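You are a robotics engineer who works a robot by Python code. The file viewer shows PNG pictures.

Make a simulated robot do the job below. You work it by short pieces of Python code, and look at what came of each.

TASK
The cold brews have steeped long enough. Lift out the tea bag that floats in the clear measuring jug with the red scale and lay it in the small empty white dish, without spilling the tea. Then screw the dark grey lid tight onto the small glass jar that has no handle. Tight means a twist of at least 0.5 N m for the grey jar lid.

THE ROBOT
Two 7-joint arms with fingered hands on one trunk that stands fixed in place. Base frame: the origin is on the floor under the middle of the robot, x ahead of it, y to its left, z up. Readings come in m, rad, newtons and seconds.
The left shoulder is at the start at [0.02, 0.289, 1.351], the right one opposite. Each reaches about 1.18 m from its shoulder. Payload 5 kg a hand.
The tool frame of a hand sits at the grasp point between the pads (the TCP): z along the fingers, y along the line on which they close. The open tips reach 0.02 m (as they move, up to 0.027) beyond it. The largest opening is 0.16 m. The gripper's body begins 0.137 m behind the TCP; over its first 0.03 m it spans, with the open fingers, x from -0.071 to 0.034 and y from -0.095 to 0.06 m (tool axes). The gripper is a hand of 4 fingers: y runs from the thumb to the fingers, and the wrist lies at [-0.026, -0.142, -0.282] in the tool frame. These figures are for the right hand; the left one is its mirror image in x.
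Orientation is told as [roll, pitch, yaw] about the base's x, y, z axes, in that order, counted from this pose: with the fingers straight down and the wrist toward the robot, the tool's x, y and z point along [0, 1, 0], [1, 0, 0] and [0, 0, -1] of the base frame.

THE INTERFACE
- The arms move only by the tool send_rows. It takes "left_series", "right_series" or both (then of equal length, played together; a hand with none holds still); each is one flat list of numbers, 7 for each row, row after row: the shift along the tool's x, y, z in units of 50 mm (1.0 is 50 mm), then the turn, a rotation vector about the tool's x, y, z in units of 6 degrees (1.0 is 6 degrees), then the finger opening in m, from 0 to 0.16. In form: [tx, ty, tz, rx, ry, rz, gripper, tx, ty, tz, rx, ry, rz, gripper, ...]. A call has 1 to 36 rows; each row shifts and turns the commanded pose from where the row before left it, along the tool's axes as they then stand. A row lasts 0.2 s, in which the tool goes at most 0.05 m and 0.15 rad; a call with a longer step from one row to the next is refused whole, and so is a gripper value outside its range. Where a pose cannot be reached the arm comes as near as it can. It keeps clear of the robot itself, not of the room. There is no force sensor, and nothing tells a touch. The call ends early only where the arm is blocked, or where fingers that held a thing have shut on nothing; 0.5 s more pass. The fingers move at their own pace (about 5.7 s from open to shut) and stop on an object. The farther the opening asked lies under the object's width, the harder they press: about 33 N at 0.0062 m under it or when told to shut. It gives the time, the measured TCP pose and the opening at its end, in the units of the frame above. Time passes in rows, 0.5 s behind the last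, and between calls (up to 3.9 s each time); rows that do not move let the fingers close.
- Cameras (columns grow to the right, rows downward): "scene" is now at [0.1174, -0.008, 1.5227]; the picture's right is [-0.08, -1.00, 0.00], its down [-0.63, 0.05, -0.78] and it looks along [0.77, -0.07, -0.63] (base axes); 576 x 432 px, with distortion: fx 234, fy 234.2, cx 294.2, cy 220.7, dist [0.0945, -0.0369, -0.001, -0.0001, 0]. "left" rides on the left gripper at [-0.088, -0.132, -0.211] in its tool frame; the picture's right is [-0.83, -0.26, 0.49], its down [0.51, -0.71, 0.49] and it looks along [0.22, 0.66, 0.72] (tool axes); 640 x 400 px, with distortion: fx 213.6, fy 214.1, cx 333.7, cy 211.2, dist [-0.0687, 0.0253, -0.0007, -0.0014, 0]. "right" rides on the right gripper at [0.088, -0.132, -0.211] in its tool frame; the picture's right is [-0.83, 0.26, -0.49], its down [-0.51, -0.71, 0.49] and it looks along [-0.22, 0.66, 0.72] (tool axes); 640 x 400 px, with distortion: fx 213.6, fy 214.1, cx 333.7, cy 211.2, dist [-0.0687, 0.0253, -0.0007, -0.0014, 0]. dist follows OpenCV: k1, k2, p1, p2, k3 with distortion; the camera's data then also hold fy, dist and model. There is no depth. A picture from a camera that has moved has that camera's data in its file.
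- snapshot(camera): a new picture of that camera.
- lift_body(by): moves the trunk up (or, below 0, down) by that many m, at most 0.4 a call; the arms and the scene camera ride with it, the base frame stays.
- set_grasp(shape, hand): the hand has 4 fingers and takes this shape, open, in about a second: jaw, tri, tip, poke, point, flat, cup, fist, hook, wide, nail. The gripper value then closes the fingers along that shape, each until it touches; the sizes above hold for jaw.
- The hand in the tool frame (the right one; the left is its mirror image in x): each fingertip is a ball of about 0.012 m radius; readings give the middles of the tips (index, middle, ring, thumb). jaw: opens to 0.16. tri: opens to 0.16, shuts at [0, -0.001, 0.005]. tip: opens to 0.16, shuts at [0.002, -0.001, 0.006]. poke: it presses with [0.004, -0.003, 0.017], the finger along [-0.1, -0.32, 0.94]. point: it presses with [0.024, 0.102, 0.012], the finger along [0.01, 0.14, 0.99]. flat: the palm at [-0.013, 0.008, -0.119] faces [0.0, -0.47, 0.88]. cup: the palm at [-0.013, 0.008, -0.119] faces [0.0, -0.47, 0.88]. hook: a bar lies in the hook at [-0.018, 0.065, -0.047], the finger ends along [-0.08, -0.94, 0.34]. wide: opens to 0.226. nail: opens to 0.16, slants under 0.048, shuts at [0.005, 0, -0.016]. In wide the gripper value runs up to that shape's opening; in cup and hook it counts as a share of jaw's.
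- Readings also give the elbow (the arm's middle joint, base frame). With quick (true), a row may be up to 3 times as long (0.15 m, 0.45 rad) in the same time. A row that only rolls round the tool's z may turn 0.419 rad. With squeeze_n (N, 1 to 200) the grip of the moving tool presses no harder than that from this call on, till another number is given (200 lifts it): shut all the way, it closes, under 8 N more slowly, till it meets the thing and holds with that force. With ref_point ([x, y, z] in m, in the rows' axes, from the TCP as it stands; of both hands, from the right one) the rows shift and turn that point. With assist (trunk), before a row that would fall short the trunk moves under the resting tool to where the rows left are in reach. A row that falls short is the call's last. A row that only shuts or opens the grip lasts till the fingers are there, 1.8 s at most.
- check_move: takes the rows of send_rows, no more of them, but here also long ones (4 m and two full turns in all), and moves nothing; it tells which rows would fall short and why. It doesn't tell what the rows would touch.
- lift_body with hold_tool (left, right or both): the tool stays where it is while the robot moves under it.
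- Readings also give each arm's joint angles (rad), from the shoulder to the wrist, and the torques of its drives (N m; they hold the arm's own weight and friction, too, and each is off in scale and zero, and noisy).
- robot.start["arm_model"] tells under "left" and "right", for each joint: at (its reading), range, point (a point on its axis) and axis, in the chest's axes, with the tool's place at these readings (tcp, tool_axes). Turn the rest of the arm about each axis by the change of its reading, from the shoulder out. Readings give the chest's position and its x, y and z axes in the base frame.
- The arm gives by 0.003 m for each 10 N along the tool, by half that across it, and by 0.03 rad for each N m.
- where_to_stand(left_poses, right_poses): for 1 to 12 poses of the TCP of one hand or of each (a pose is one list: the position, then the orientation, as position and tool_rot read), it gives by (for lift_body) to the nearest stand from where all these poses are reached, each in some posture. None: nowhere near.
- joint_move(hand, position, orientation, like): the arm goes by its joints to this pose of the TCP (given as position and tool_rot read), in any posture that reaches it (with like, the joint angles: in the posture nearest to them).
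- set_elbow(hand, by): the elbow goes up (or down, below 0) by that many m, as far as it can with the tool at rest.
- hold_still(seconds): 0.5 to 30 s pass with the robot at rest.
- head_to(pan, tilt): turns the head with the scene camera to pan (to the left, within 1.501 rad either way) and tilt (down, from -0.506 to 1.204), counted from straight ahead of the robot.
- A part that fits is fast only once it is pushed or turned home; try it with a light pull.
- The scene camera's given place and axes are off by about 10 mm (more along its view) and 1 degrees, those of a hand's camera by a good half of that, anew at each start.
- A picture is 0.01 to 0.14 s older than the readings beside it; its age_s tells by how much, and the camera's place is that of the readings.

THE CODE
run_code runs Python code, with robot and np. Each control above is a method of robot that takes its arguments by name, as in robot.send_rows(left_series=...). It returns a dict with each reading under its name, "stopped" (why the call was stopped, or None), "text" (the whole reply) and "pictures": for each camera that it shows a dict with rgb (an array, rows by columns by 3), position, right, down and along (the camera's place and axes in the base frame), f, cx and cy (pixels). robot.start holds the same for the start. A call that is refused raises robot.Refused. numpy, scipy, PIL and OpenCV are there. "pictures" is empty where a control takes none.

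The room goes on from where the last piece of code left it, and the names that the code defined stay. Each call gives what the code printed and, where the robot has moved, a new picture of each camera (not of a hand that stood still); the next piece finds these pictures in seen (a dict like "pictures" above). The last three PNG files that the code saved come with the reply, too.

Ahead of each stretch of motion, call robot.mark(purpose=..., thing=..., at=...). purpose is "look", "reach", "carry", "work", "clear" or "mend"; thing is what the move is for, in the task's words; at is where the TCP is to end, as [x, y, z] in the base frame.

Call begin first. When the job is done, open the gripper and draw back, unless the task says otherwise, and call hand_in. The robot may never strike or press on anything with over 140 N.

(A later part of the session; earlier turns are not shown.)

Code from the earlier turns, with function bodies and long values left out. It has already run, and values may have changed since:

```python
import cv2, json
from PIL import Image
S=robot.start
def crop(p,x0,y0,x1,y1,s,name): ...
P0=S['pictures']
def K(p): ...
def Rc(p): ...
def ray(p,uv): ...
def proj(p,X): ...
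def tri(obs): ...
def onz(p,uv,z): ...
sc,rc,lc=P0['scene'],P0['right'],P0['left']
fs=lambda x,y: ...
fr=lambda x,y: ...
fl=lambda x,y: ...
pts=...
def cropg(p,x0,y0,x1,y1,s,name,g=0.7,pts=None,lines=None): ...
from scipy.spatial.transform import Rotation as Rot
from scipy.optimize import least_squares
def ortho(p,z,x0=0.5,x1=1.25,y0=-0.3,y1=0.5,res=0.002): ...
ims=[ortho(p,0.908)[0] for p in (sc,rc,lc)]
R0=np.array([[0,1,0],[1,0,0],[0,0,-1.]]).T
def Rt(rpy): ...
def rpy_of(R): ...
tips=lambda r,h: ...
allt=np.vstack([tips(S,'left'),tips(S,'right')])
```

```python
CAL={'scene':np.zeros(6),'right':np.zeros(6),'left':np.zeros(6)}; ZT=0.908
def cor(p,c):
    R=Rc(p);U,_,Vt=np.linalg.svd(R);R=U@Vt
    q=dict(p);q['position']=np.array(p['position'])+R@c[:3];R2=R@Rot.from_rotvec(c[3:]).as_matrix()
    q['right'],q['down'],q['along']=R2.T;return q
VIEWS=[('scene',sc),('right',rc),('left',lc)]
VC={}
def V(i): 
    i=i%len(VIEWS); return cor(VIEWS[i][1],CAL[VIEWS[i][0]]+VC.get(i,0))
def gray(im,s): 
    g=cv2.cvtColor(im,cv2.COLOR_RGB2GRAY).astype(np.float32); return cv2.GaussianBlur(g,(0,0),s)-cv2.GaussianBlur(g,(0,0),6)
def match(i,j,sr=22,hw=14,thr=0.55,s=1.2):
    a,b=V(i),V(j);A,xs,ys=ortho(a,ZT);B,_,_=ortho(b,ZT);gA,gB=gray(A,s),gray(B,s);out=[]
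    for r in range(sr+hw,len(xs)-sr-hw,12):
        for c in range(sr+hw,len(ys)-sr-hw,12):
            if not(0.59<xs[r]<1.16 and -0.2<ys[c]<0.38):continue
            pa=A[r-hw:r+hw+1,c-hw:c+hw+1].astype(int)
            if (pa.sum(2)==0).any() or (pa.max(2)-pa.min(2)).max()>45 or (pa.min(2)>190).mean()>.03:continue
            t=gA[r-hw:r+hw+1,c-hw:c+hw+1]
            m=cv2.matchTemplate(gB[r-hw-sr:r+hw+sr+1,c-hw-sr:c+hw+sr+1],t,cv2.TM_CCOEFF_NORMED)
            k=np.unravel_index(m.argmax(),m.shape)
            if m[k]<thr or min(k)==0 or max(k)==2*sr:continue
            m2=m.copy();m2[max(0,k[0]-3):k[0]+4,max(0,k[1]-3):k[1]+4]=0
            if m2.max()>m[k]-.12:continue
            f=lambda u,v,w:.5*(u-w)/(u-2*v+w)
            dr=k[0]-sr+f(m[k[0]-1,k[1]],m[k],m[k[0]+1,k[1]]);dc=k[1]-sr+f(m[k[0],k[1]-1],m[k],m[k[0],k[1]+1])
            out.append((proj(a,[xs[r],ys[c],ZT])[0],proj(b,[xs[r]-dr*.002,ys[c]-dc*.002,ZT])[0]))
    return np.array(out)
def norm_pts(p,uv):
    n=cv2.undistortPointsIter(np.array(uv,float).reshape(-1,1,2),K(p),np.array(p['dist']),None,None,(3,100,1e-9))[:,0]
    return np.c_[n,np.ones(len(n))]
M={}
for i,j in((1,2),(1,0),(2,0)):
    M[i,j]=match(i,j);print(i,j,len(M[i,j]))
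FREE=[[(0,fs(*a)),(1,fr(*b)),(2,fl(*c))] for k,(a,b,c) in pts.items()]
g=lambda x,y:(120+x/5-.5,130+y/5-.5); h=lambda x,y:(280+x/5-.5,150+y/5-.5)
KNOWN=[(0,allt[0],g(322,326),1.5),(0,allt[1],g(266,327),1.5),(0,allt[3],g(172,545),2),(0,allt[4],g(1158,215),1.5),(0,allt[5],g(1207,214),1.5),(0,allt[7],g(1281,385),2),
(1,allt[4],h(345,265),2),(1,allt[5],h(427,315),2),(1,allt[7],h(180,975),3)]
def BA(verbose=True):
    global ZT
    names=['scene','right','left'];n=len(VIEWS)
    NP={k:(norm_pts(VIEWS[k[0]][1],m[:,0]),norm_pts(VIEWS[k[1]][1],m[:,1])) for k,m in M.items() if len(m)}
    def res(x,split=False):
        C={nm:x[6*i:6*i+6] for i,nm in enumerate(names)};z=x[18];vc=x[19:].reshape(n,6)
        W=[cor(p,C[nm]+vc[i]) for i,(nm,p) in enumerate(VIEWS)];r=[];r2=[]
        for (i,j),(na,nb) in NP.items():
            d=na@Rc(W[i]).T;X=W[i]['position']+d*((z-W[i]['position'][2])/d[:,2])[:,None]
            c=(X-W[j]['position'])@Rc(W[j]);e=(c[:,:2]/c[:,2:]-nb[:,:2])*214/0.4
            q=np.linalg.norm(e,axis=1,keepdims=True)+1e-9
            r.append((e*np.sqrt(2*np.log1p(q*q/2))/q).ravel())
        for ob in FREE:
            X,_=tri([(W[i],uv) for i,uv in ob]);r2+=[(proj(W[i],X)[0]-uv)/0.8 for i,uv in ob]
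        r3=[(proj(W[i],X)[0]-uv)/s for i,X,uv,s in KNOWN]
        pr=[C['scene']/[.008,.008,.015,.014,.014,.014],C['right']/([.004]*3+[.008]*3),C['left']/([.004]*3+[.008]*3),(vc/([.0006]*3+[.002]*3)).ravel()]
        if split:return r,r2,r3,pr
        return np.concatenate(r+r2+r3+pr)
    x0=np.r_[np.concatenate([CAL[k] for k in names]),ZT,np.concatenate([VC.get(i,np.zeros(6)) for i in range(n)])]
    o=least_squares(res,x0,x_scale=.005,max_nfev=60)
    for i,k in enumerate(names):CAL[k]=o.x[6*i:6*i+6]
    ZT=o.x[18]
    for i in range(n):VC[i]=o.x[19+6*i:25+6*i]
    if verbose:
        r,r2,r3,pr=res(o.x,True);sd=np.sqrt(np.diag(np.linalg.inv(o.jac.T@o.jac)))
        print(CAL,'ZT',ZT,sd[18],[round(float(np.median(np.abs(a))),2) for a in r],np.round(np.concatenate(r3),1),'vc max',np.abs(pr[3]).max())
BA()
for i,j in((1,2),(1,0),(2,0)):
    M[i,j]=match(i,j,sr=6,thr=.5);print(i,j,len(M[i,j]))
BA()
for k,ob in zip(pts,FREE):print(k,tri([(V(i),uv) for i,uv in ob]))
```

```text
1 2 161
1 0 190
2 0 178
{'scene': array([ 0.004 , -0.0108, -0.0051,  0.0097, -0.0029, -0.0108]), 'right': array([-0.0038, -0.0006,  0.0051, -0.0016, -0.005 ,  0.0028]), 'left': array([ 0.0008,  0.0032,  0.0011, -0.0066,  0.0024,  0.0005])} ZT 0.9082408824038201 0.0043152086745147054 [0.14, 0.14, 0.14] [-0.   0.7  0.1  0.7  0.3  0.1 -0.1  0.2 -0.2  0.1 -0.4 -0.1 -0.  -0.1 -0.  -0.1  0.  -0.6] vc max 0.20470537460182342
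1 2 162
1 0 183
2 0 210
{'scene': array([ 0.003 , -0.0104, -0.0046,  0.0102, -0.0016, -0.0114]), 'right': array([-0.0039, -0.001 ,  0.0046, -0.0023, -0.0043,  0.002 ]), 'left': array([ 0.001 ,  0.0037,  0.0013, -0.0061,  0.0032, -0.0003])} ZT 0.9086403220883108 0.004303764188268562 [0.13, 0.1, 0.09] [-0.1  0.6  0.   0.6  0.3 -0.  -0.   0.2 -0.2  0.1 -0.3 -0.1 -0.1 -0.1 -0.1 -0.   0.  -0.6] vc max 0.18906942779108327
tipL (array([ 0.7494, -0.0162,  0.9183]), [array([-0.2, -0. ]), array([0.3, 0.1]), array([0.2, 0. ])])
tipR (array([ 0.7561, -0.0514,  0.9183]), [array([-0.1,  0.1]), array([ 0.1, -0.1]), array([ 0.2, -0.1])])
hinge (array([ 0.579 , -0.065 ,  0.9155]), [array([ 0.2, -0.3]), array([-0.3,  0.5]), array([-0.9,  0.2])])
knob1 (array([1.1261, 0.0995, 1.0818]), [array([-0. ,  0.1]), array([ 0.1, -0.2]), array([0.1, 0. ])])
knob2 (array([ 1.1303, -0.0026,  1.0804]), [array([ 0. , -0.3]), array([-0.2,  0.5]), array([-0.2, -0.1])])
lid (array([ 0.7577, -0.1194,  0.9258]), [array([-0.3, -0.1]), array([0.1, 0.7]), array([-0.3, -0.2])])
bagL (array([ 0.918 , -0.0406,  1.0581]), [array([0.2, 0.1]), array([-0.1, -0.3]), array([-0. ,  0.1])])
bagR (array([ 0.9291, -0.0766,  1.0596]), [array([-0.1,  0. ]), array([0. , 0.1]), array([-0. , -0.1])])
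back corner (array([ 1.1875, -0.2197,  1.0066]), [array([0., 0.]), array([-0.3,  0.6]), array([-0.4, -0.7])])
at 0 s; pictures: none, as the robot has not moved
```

```python
def circ(c,r,n=60,R=np.eye(3)):
    t=np.linspace(0,2*np.pi,n);return np.array(c)+np.c_[r*np.cos(t),r*np.sin(t),0*t]@R.T
def fitc(obs,x0,z=None):
    def f(x):
        return [np.linalg.norm(onz(p,uv,x[2] if z is None else z)[:2]-x[:2])-x[3] for p,uv in obs]
    o=least_squares(f,x0,x_scale=.01);return o.x,np.round(np.std(o.fun),4)
def O(i,x0,y0,s,L): 
    v=V(i);return [(v,(x0+x/s-.5,y0+y/s-.5)) for x,y in L]
jug=fitc(O(1,225,120,12,[(370,135),(500,155),(620,220),(730,340),(768,450),(720,555),(600,603),(440,598),(320,540),(230,470)])+O(2,320,40,4,[(480,155),(530,133),(590,126),(635,142),(649,175),(625,218),(575,252),(520,273)]),[.92,-.06,1.06,.06]);print('jug',jug)
lid=fitc(O(1,210,212,16,[(490,205),(640,245),(740,340),(772,460),(735,580),(620,665),(480,690),(350,655),(255,560),(226,450),(265,325),(360,240)])+O(2,495,130,16,[(520,182),(700,198),(840,270),(895,370),(850,490),(720,578),(500,615),(300,575),(190,500),(160,410),(210,300),(350,215)]),[.76,-.12,.93,.04]);print('lid',lid)
dish=fitc(O(1,130,50,4,[(355,938),(410,955),(438,1010),(410,1080),(335,1116),(275,1095),(251,1040),(280,975)])+O(2,320,40,4,[(1057,600),(1085,555),(1150,527),(1230,522),(1090,650),(1160,682),(1240,694)]),[.62,-.15,.93,.04]);print('dish',dish)
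jar=fitc(O(1,145,65,12,[(205,210),(250,150),(350,145),(470,175),(580,235),(620,300)])+O(2,320,40,4,[(91,430),(110,395),(150,381),(183,398)])+O(0,160,140,6,[(385,295),(410,275),(450,270),(485,290)]),[.98,.18,1.04,.035]);print('jar',jar)
jarb=fitc(O(1,145,65,12,[(250,800),(330,860),(420,892),(520,897),(600,875),(635,835)])+O(2,320,40,4,[(165,572),(200,582),(235,568),(250,540)])+O(0,160,140,6,[(440,482),(480,475),(512,452)]),[.98,.18,ZT,.035],z=ZT+.004);print('jarb',jarb)
pit=fitc(O(2,320,40,4,[(66,580),(80,630),(130,659),(200,650),(265,610),(298,560),(80,525)])+O(0,160,140,6,[(198,350),(225,387),(280,395),(330,380),(230,305),(290,290),(350,297)])+O(1,0,0,3.5,[(10,235),(70,242),(10,55),(70,90)]),[.7,.2,1.17,.05]);print('pit',pit)
pitb=fitc(O(1,0,0,3.5,[(220,692),(280,700),(350,690),(400,655),(405,620)])+O(2,320,40,4,[(290,875),(340,893),(390,878),(420,840)]),[.7,.2,ZT,.05],z=ZT+.003);print('pitb',pitb)
print('spout',tri([(V(2),fl(303,447)),(V(1),(210/3.5,248/3.5)),(V(0),fs(415,325))]))
print('handle',tri([(V(2),fl(48,765)),(V(0),fs(125,470))]))
print('fridge',[onz(V(1),np.array(u)/3.5,ZT) for u in [(250,279),(570,202)]],'corner',onz(V(1),(832/3.5,1217/3.5),ZT))
L=[circ(a[0][:3],a[0][3]) for a in (jug,lid,dish,jar,pit)]+[circ([*a[0][:2],ZT],a[0][3]) for a in(jarb,pitb)]
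cropg(V(1),0,0,360,360,3.5,'a.png',lines=L);cropg(V(2),280,20,640,360,3.5,'b.png',lines=L);cropg(V(0),160,140,360,310,6,'c.png',lines=L)
```

```text
jug (array([ 0.9125, -0.0606,  1.0543,  0.0585]), np.float64(0.0009))
lid (array([ 0.7589, -0.1197,  0.9254,  0.0368]), np.float64(0.0004))
dish (array([ 0.6178, -0.1497,  0.9245,  0.04  ]), np.float64(0.0006))
jar (array([0.9565, 0.172 , 1.0425, 0.0319]), np.float64(0.0015))
jarb (array([0.9593, 0.1744, 0.8881, 0.0379]), np.float64(0.0012))
pit (array([0.7184, 0.1884, 1.16  , 0.0456]), np.float64(0.0018))
pitb (array([0.7196, 0.1908, 0.9086, 0.0439]), np.float64(0.001))
spout (array([0.7334, 0.1345, 1.1571]), [array([-1.1, -1.1]), array([-0.5,  2.2]), array([ 0. , -0.1])])
handle (array([0.7248, 0.2883, 1.0805]), [array([-0.6,  0.8]), array([ 0.6, -0.2])])
fridge [array([0.9201, 0.4042, 0.9086]), array([1.1777, 0.4023, 0.9086])] corner [ 0.5693 -0.2232  0.9086]
at 0 s; pictures: a.png, b.png, c.png
```

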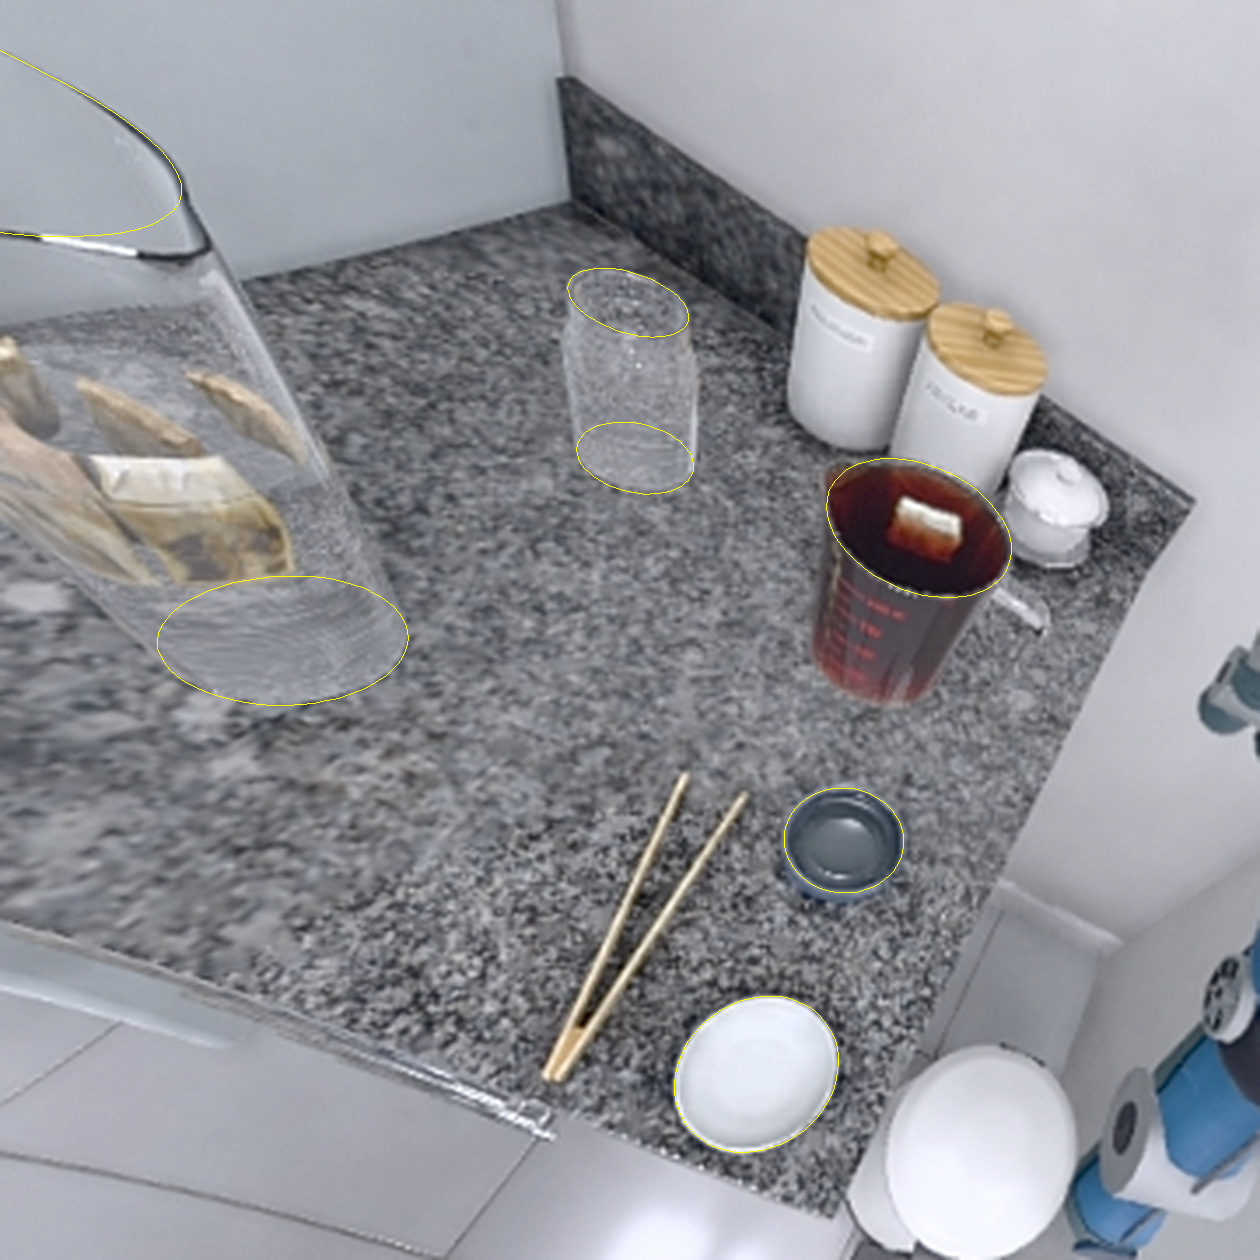

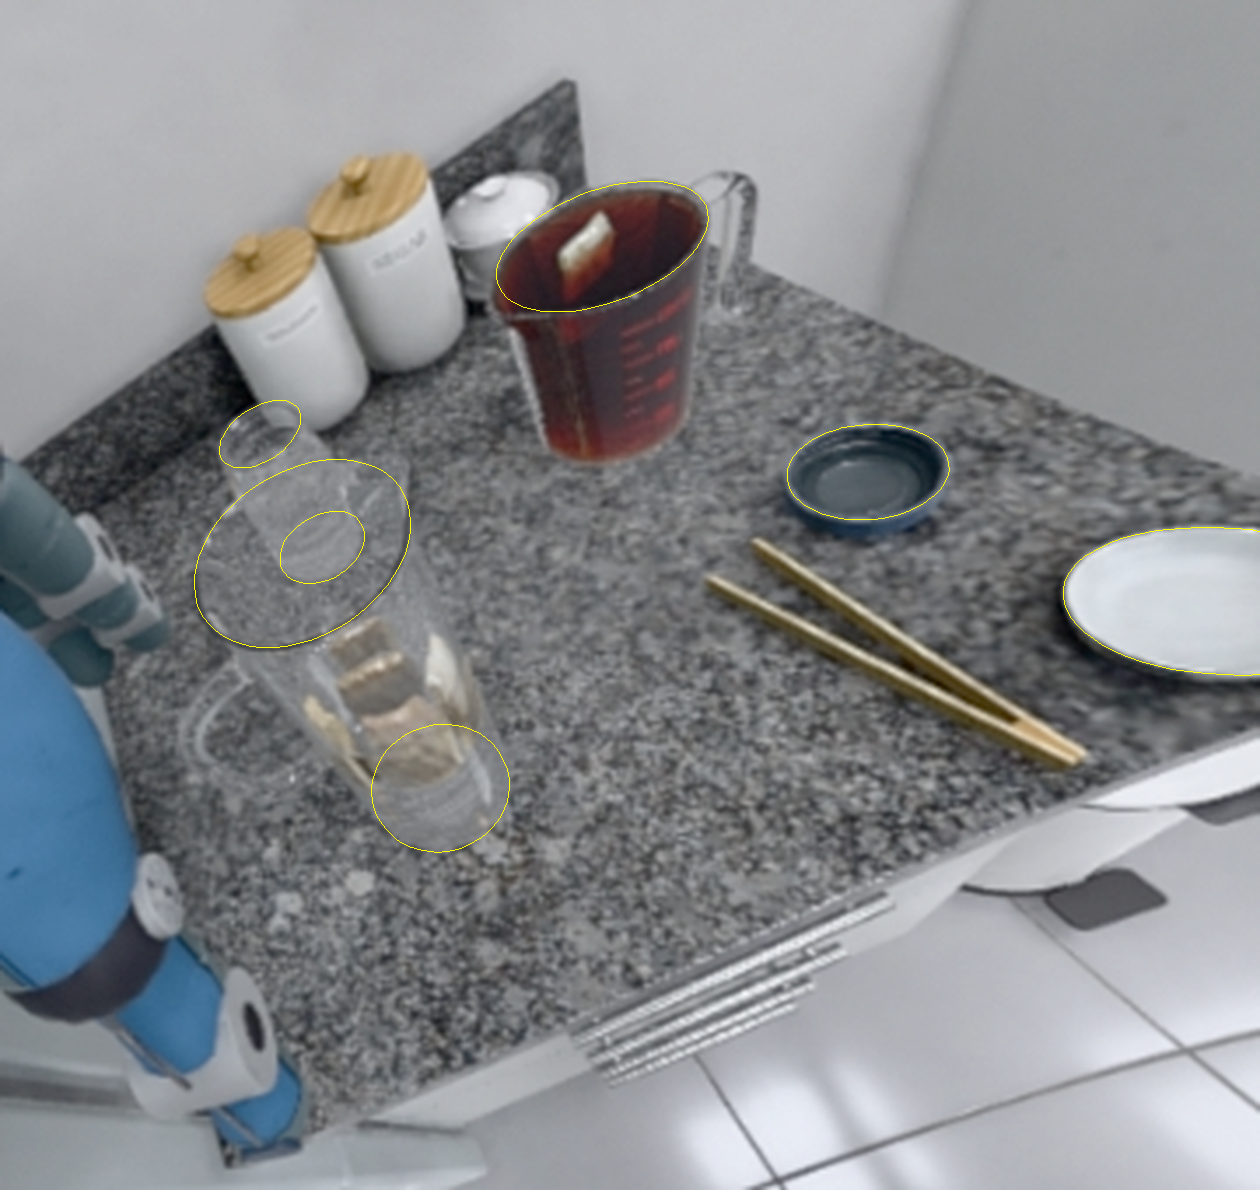

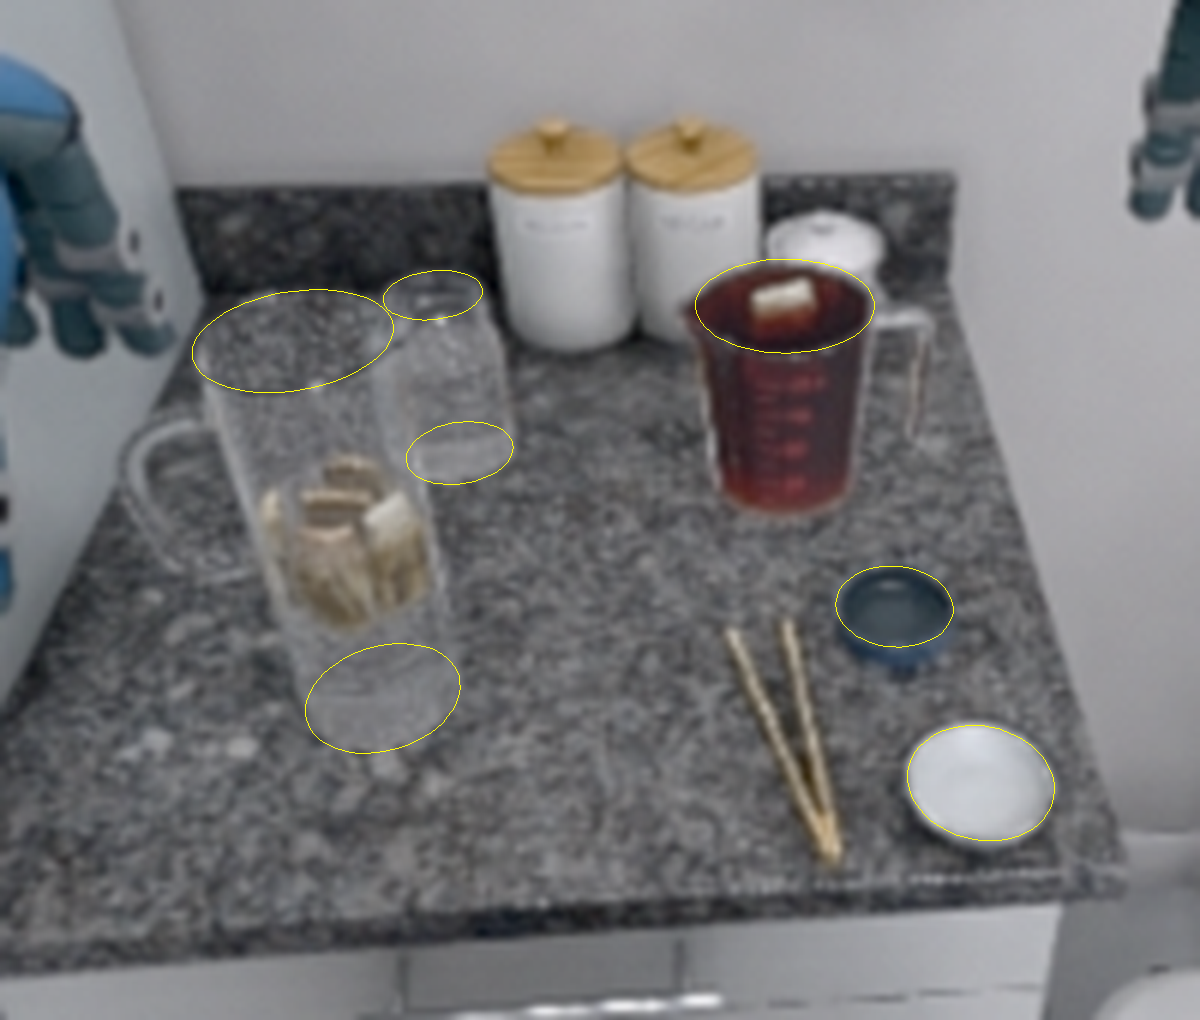

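```python
from scipy.spatial.transform import Slerp
from scipy.interpolate import PchipInterpolator, CubicSpline
AM=S['arm_model']; LAST=S
def fk(h,q,r=None,dz=0):
    r=r or LAST;m=AM[h];R=np.eye(3);t=np.zeros(3);P=[];AX=[]
    for a,p,ax,qq in zip(m['at'],m['point'],m['axis'],q):
        p=np.array(p);ax=np.array(ax)/np.linalg.norm(ax);P.append(R@p+t);AX.append(R@ax)
        Q=Rot.from_rotvec(ax*(qq-a)).as_matrix();t=R@(p-Q@p)+t;R=R@Q
    C=np.array(r['chest axes']).T;c=np.array(r['chest position'])+[0,0,dz]
    return C@(R@m['tcp']+t)+c,C@R@np.array(m['tool_axes']).T,np.array(P)@C.T+c,np.array(AX)@C.T
def ik(h,p,R,q0,dz=0,w=.003):
    lo,hi=np.array(AM[h]['range']).T;q0=np.clip(q0,lo+.03,hi-.03)
    def f(q):
        a,b,_,_=fk(h,q,dz=dz);return np.r_[a-p,.3*Rot.from_matrix(b@R.T).as_rotvec(),w*(q-q0)]
    o=least_squares(f,q0,bounds=(lo+.02,hi-.02));return o.x,np.linalg.norm(o.fun[:6])
pose=lambda h,r=None:(np.array((r or LAST)[h+'_position']),Rt((r or LAST)[h+'_tool_rot']))
CMD={h:pose(h) for h in('left','right')};GRIP={'left':.16,'right':.16}
def traj(h,wps,n,start=None,ts=None):
    # wps: list of (p,R); smooth path through them, eased in and out
    W=[start or CMD[h]]+list(wps);P=np.array([w[0] for w in W],float);Rs=Rot.from_matrix([w[1] for w in W])
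    d=np.linalg.norm(np.diff(P,axis=0),axis=1)+.25*(Rs[:-1].inv()*Rs[1:]).magnitude()+1e-6
    s=np.r_[0,np.cumsum(d)]/d.sum() if ts is None else np.array(ts,float);s[-1]=1
    u=np.arange(1,n+1)/n;u=np.clip(u*u*(3-2*u),0,1)
    return list(zip(PchipInterpolator(s,P)(u),Slerp(s,Rs)(u).as_matrix()))
def rows(h,T,g=None):
    p,R=CMD[h];out=[];g=GRIP[h] if g is None else g;g=np.broadcast_to(g,len(T))
    for (p2,R2),gg in zip(T,g):
        out+=list(R.T@(p2-p)/.05)+list(Rot.from_matrix(R.T@R2).as_rotvec()/np.radians(6))+[gg];p,R=p2,R2
    return [float(x) for x in out]
def show(r,hs):
    for h in hs:
        p,R=pose(h,r);print(h,p,np.degrees(r[h+'_tool_rot']).round(1),'open',r[h+'_opening'],'err mm',((p-CMD[h][0])*1e3).round(1),'rot err',Rot.from_matrix(R@CMD[h][1].T).as_rotvec().round(4))
        print('  q',r[h+'_joint angles'],'tau',r[h+'_joint torques'],'elbow',r[h+'_elbow']);print('  tips',r[h+'_fingertips'])
    print('t',r['time'],'stopped',r['stopped'],'chest',r['chest position'])
def go(T,g={},check=False,quiet=False,**kw):
    global LAST
    a={h+'_series':rows(h,t,g.get(h)) for h,t in T.items()}
    if check: print(robot.check_move(**a)['text']);return
    r=robot.send_rows(**a,**kw);LAST=r
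    for h,t in T.items():CMD[h]=t[-1];GRIP[h]=a[h+'_series'][-1]
    if not quiet: show(r,T)
    if r['stopped']:print(r['text'])
    return r
D=lambda *a:Rt(np.radians(a))
print(fk('right',S['right_joint angles'])[:2])
robot.mark(purpose='reach',thing='tea bag in the measuring jug',at=[0.9235,-0.0586,1.058])
LAST=robot.set_grasp(shape='tip',hand='right');print(LAST['text'])
go({'right':traj('right',[([0.9235,-0.0606,1.115],D(0,0,17))],22)},{'right':.032},check=True)
```

```text
(array([ 0.6656, -0.2491,  1.2087]), array([[ 0.0016,  1.    ,  0.0077],
       [ 1.    , -0.0017,  0.0009],
       [ 0.0009,  0.0077, -1.    ]]))
time: 0.9
left_position: [0.6372, 0.2712, 1.1627]
left_tool_rot: [0.0, 0.003, 0.001]
left_opening: 0.1597
left_shape: jaw
left_fingertips: [[-0.0111, 0.0911, 0.0053], [0.019, 0.0914, 0.0055], [0.0494, 0.0924, -0.0002], [0.0, -0.0933, 0.0032]]
left_joint angles: [2.786, 0.017, -0.01, 2.135, 0.026, 0.0, -0.047]
left_joint torques: [30.64, -2.63, -0.82, -17.54, 0.29, 3.88, 0.21]
left_elbow: [0.2072, 0.2971, 1.7576]
right_position: [0.6722, -0.2491, 1.203]
right_tool_rot: [-0.001, 0.002, -0.003]
right_opening: 0.1598
right_shape: tip
right_fingertips: [[0.0, 0.092, 0.0042], [-0.0162, -0.0045, -0.0659], [-0.046, -0.0114, -0.0838], [0.0005, -0.0926, 0.003]]
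right_joint angles: [2.793, -0.038, 0.005, 2.012, 0.112, -0.131, -0.075]
right_joint torques: [36.02, 2.78, 1.08, -23.58, 0.11, 4.69, -0.03]
right_elbow: [0.2059, -0.2694, 1.7591]
trunk travel left (down, up): [-0.352, 0.338]
chest position: [0.0089, 0.0012, 1.3489]
chest axes: [[1.0, 0.0, -0.0064], [0.0, 1.0, -0.0002], [0.0064, 0.0002, 1.0]]
head pan, tilt: [-0.084, 0.677]
every row is in reach
right fingertips at the last pose, as now bent (base frame): [[1.01, -0.034, 1.113], [0.922, -0.078, 1.183], [0.925, -0.108, 1.202], [0.833, -0.089, 1.114]]
at 1 s; pictures: scene
```

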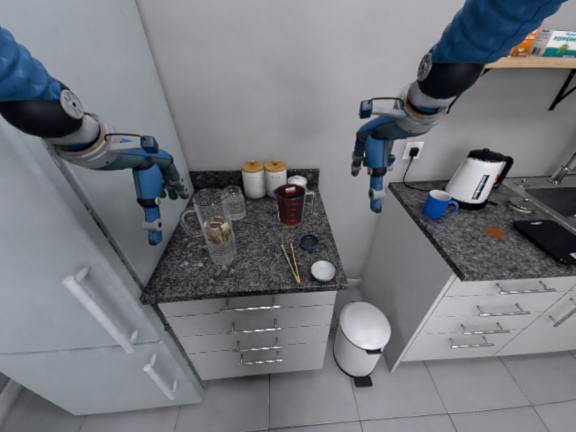

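```python
r=go({'right':traj('right',[([0.85,-0.11,1.165],D(0,0,12)),([0.9225,-0.0606,1.105],D(0,0,17))],22)},{'right':.032})
```

```text
right [ 0.9209 -0.0598  1.1066] [-0.5 -0.2 17. ] open 0.0327 err mm [-1.6  0.8  1.6] rot err [-0.0074 -0.0065  0.0003]
  q [2.142, -0.164, 0.138, 1.052, 0.058, -0.428, -0.14] tau [57.73, 7.62, 1.49, -28.25, 0.36, 4.62, -0.01] elbow [0.4109, -0.209, 1.5591]
  tips [[0.0095, 0.0285, 0.0076], [-0.0228, -0.006, -0.0731], [-0.0454, -0.0104, -0.0863], [-0.0004, -0.0309, 0.0055]]
t 6.8 stopped None chest [0.0112, 0.002, 1.3499]
at 7 s; pictures: scene, right
```

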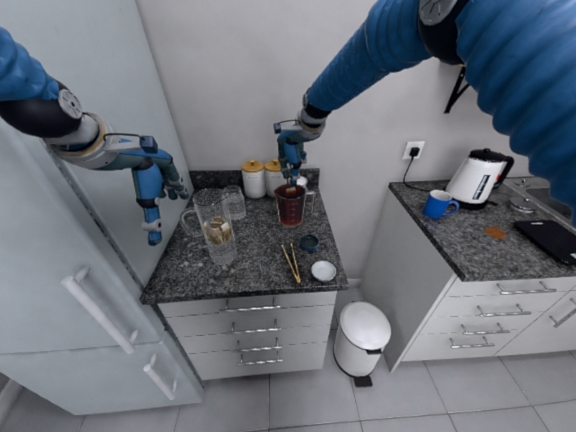

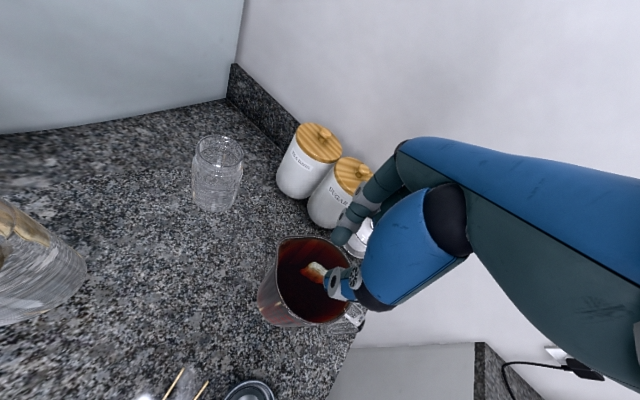

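```python
def snap(c): return robot.snapshot(camera=c)['pictures'][c]
def addview(nm,p,others,sr=8):
    VIEWS.append((nm,p));i=len(VIEWS)-1
    for j in others: M[i,j]=match(i,j,sr=sr,thr=.55);print(i,j,len(M[i,j]))
    return i
C=lambda nm,p=None:cor(p or snap(nm),CAL[nm])
addview('right',seen['right'],[0,1,2]);BA()
bag=np.array([tri([(V(i),uv) for i,uv in FREE[k]])[0] for k in(6,7)]);print(bag)
tp=tips(LAST,'right');print(tp)
l=C('left');Image.fromarray(l['rgb']).save('c.png')
cropg(V(3),245,200,385,340,8,'a.png',pts=np.vstack([bag,tp]));cropg(l,390,0,530,160,7,'b.png',pts=np.vstack([bag,tp]))
```

```text
3 0 118
3 1 192
3 2 129
{'scene': array([ 0.0031, -0.0117, -0.0042,  0.0092, -0.0021, -0.0095]), 'right': array([-0.0046, -0.0001,  0.0053, -0.0016, -0.0052,  0.0041]), 'left': array([ 0.0001,  0.002 ,  0.001 , -0.0073,  0.0036,  0.0024])} ZT 0.9097537554122901 0.0025177502501236458 [0.14, 0.1, 0.09, 0.1, 0.11, 0.13] [-0.1  0.9  0.   0.9  0.3  0.3  0.   0.2 -0.1  0.1 -0.2 -0.   0.1 -0.2  0.1 -0.2  0.3 -0.6] vc max 0.6792907691206007
[[ 0.9173 -0.0404  1.0588]
 [ 0.9283 -0.0765  1.0602]]
[[ 0.9454 -0.0424  1.099 ]
 [ 0.9214 -0.0828  1.1799]
 [ 0.9237 -0.1056  1.1933]
 [ 0.8915 -0.0693  1.101 ]]
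at 7 s; pictures: c.png, a.png, b.png
```

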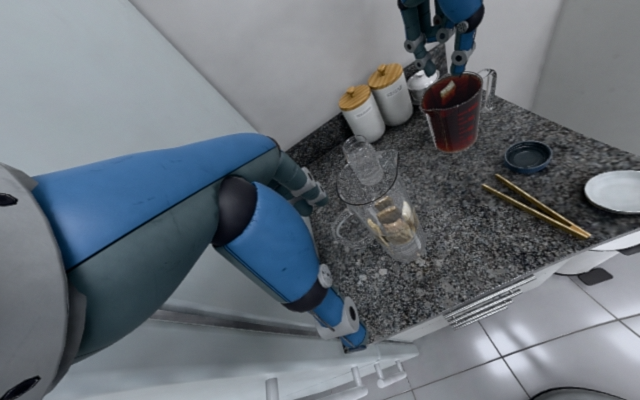

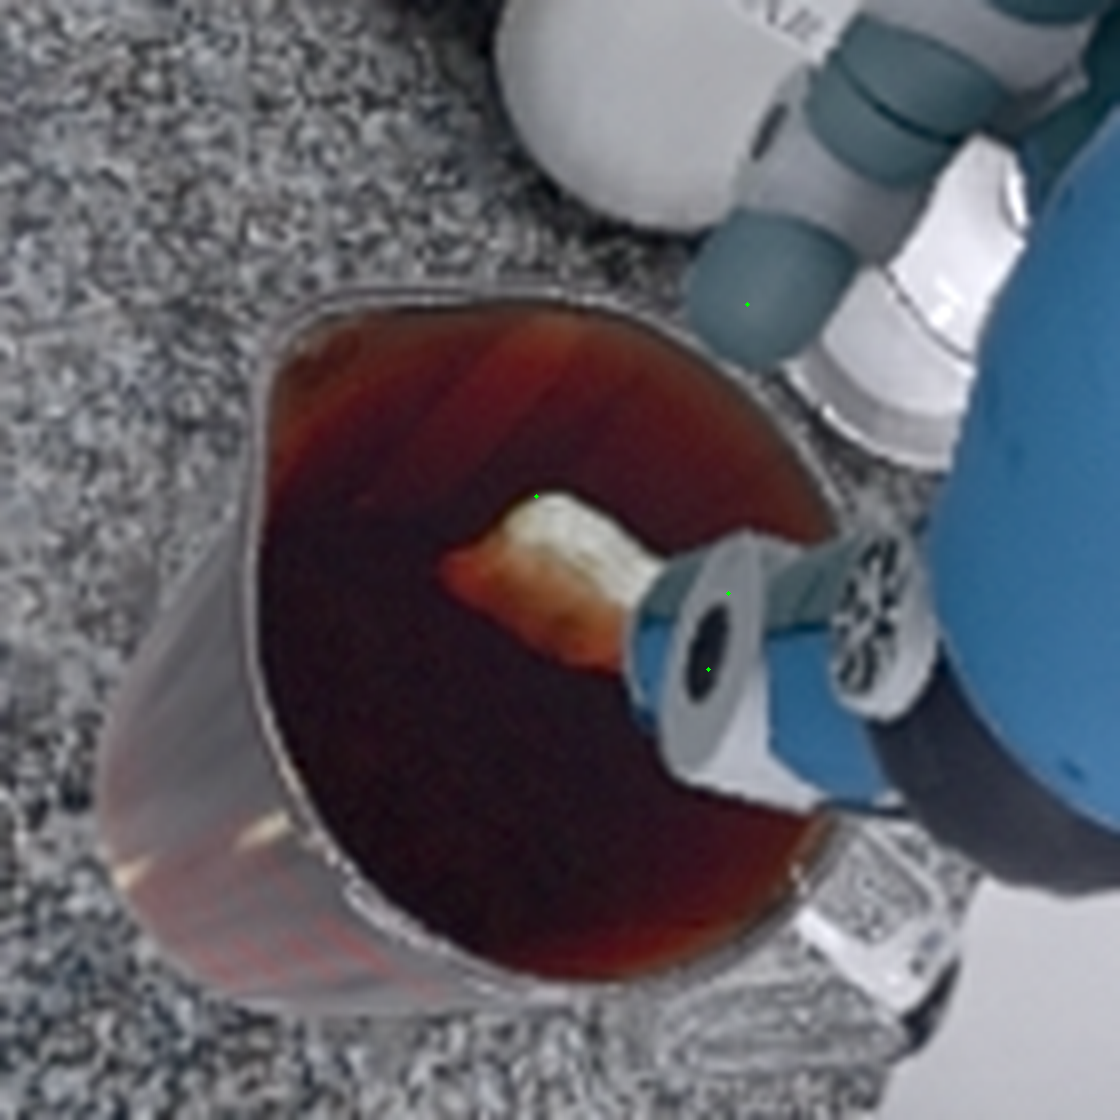

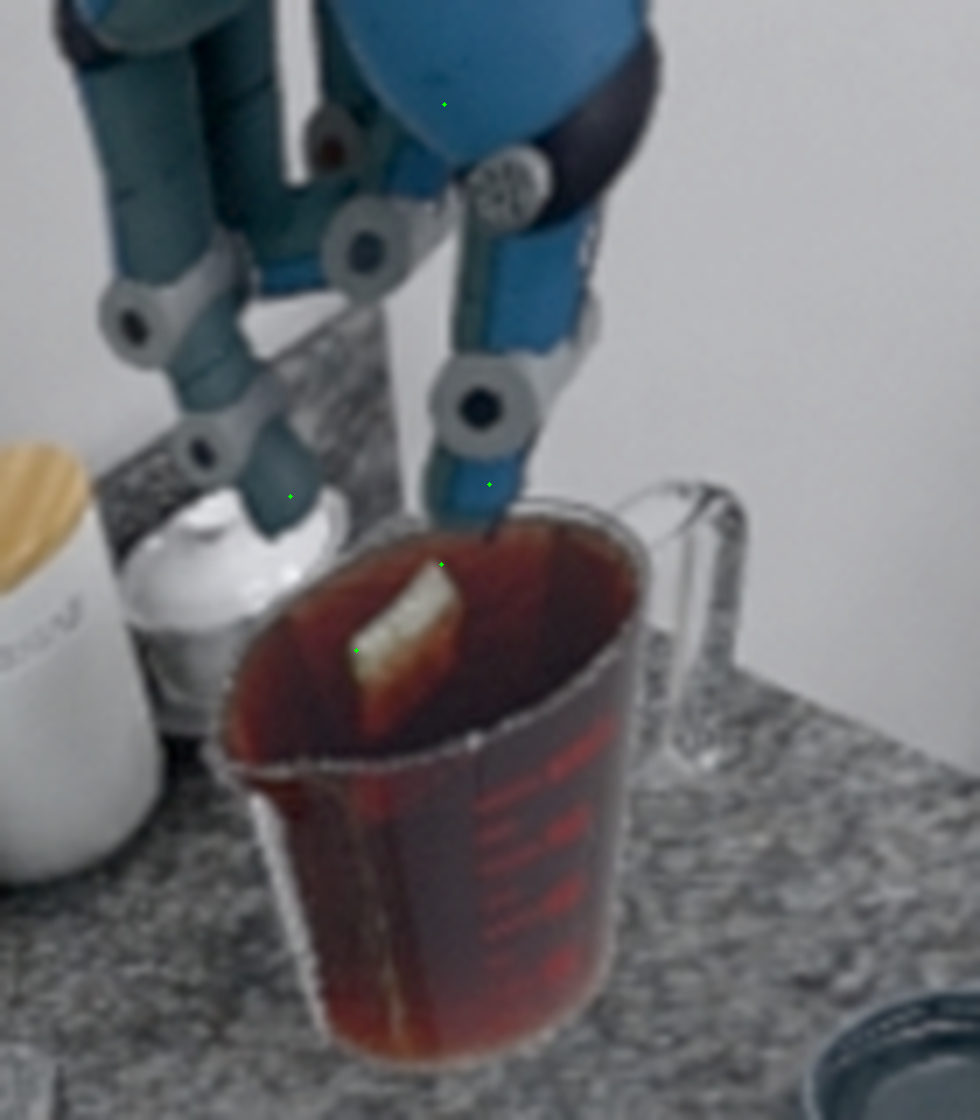

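```python
robot.mark(purpose='reach',thing='tea bag in the measuring jug',at=[0.9245,-0.0618,1.056])
T=traj('right',[([0.9245,-0.0618,1.0555],D(0,0,10))],8)
r=go({'right':T+[T[-1]]*2},{'right':[.028]*8+[0,0]},squeeze_n=8)
tp=tips(LAST,'right');print(tp)
cropg(C('right'),245,180,405,340,7,'a.png',pts=np.vstack([bag,tp]));cropg(C('left'),390,0,530,160,7,'b.png',pts=np.vstack([bag,tp]))
```

```text
right [ 0.9242 -0.0622  1.0593] [ 0.1  0.2 10.3] open 0.0 err mm [-0.3 -0.4  3.8] rot err [0.0005 0.0031 0.0055]
  q [2.089, -0.236, 0.044, 1.059, 0.089, -0.367, 0.003] tau [57.43, 7.59, -0.35, -25.84, 0.08, 4.76, 0.02] elbow [0.4142, -0.1862, 1.5343]
  tips [[0.0037, 0.0143, 0.008], [-0.0151, -0.0061, -0.0891], [-0.0449, -0.0091, -0.1004], [-0.0014, -0.0104, 0.0064]]
t 11.1 stopped None chest [0.0113, 0.0022, 1.3499]
[[ 0.9376 -0.056   1.0513]
 [ 0.9212 -0.0782  1.1484]
 [ 0.9236 -0.108   1.1597]
 [ 0.9142 -0.0654  1.0529]]
at 11 s; pictures: scene, right, a.png, b.png
```

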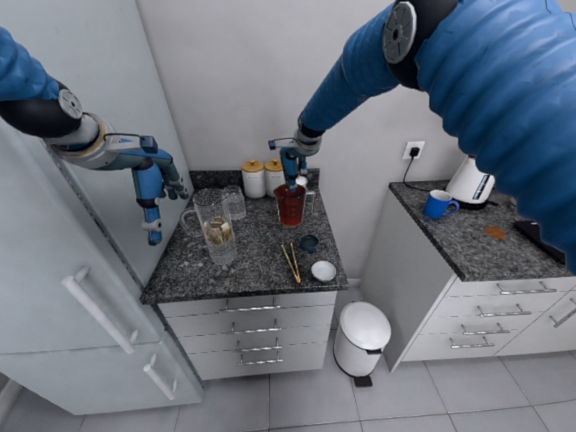

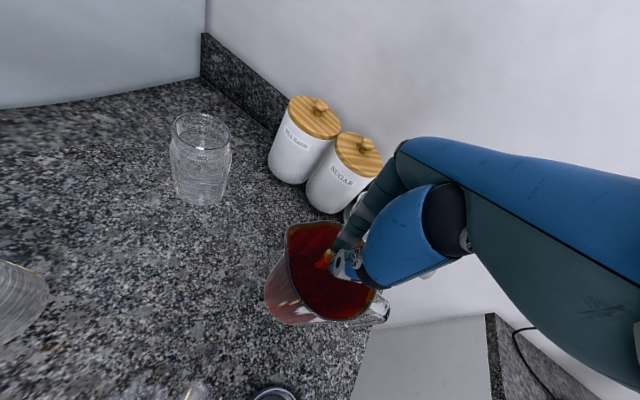

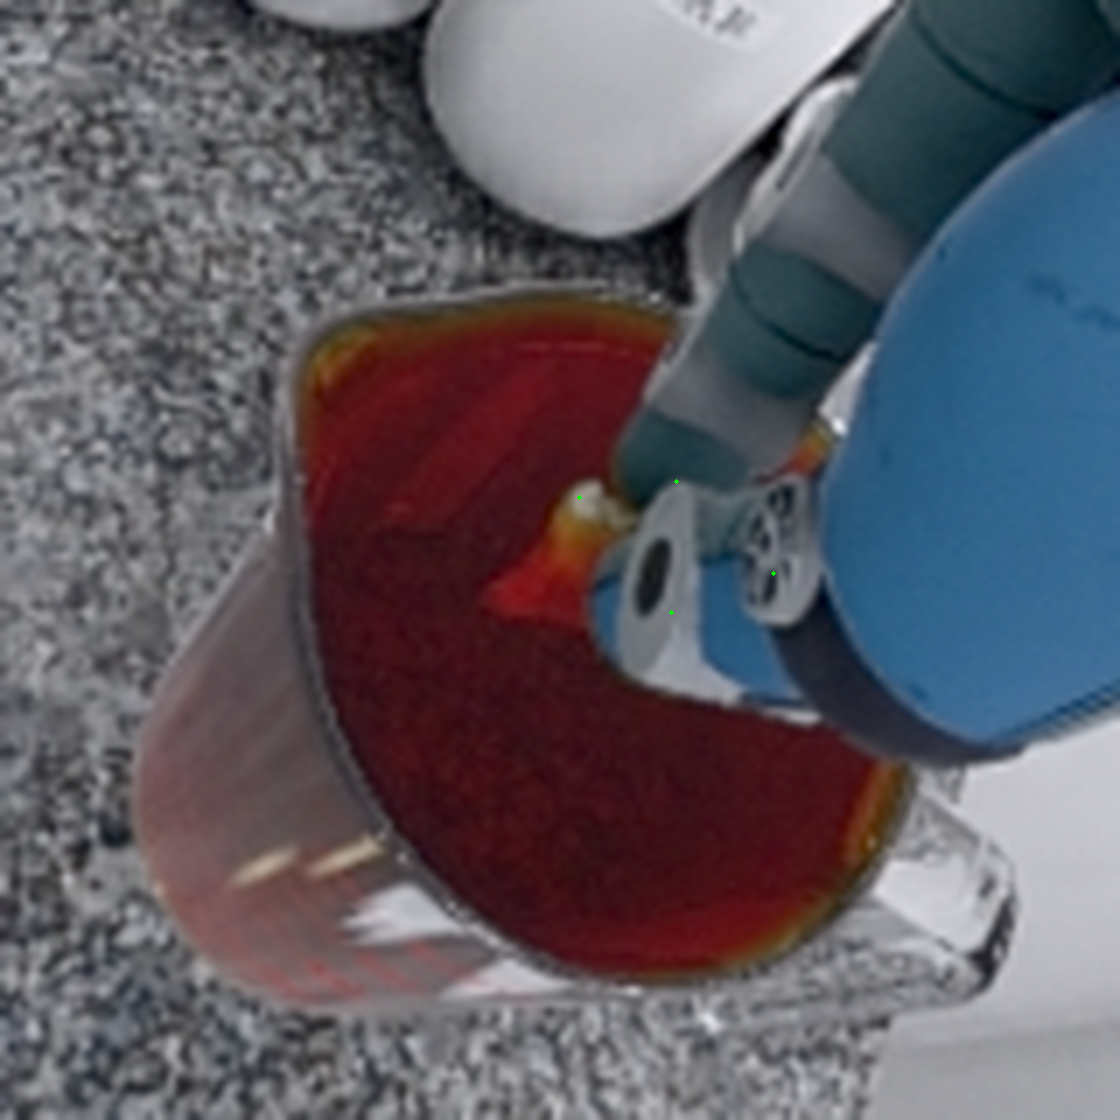

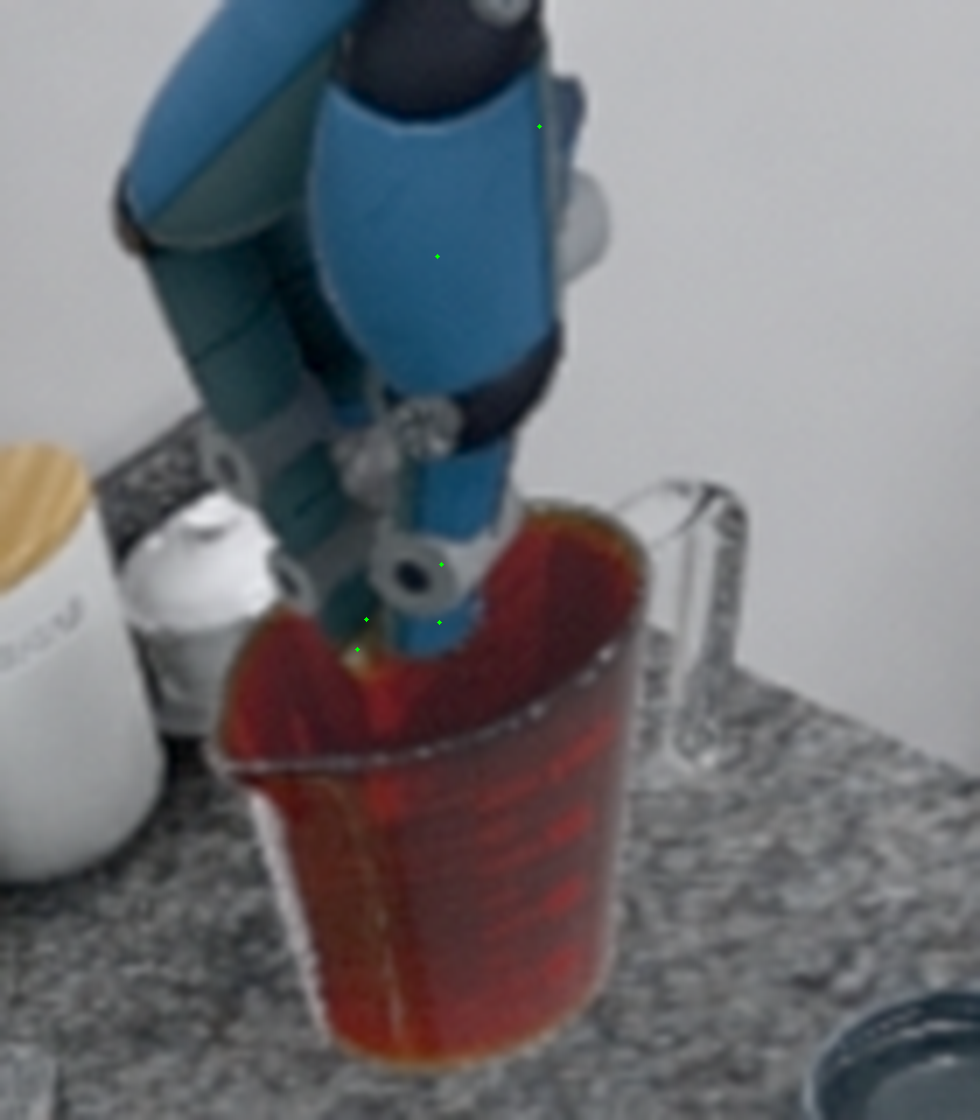

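```python
Pg=seen['right']
robot.mark(purpose='carry',thing='tea bag',at=[0.9245,-0.0618,1.14])
r=go({'right':traj('right',[([0.9225,-0.0618,1.14],D(0,0,10))],12)})
tp=tips(LAST,'right');print(tp)
vr,vl,vs=C('right'),C('left'),C('scene')
cropg(vr,245,180,405,340,7,'a.png',pts=tp);cropg(vl,390,0,530,160,7,'b.png',pts=tp);cropg(vs,255,140,335,230,10,'c.png',pts=tp)
```

```text
right [ 0.9201 -0.0638  1.142 ] [ 0.1  0.2 10.3] open 0.0 err mm [-2.4 -2.   2. ] rot err [0.0005 0.0031 0.0055]
  q [2.196, -0.223, 0.059, 1.054, 0.089, -0.476, 0.0] tau [57.94, 8.62, -0.34, -28.29, 0.06, 4.67, -0.04] elbow [0.396, -0.1874, 1.5776]
  tips [[0.0037, 0.0143, 0.008], [-0.0148, -0.0043, -0.0923], [-0.0451, -0.0068, -0.1033], [-0.0014, -0.0104, 0.0064]]
t 13.8 stopped None chest [0.0112, 0.0021, 1.3499]
[[ 0.9335 -0.0576  1.134 ]
 [ 0.9188 -0.0792  1.2343]
 [ 0.9218 -0.1094  1.2453]
 [ 0.9101 -0.067   1.1356]]
at 15 s; pictures: scene, right, a.png, b.png, c.png
```

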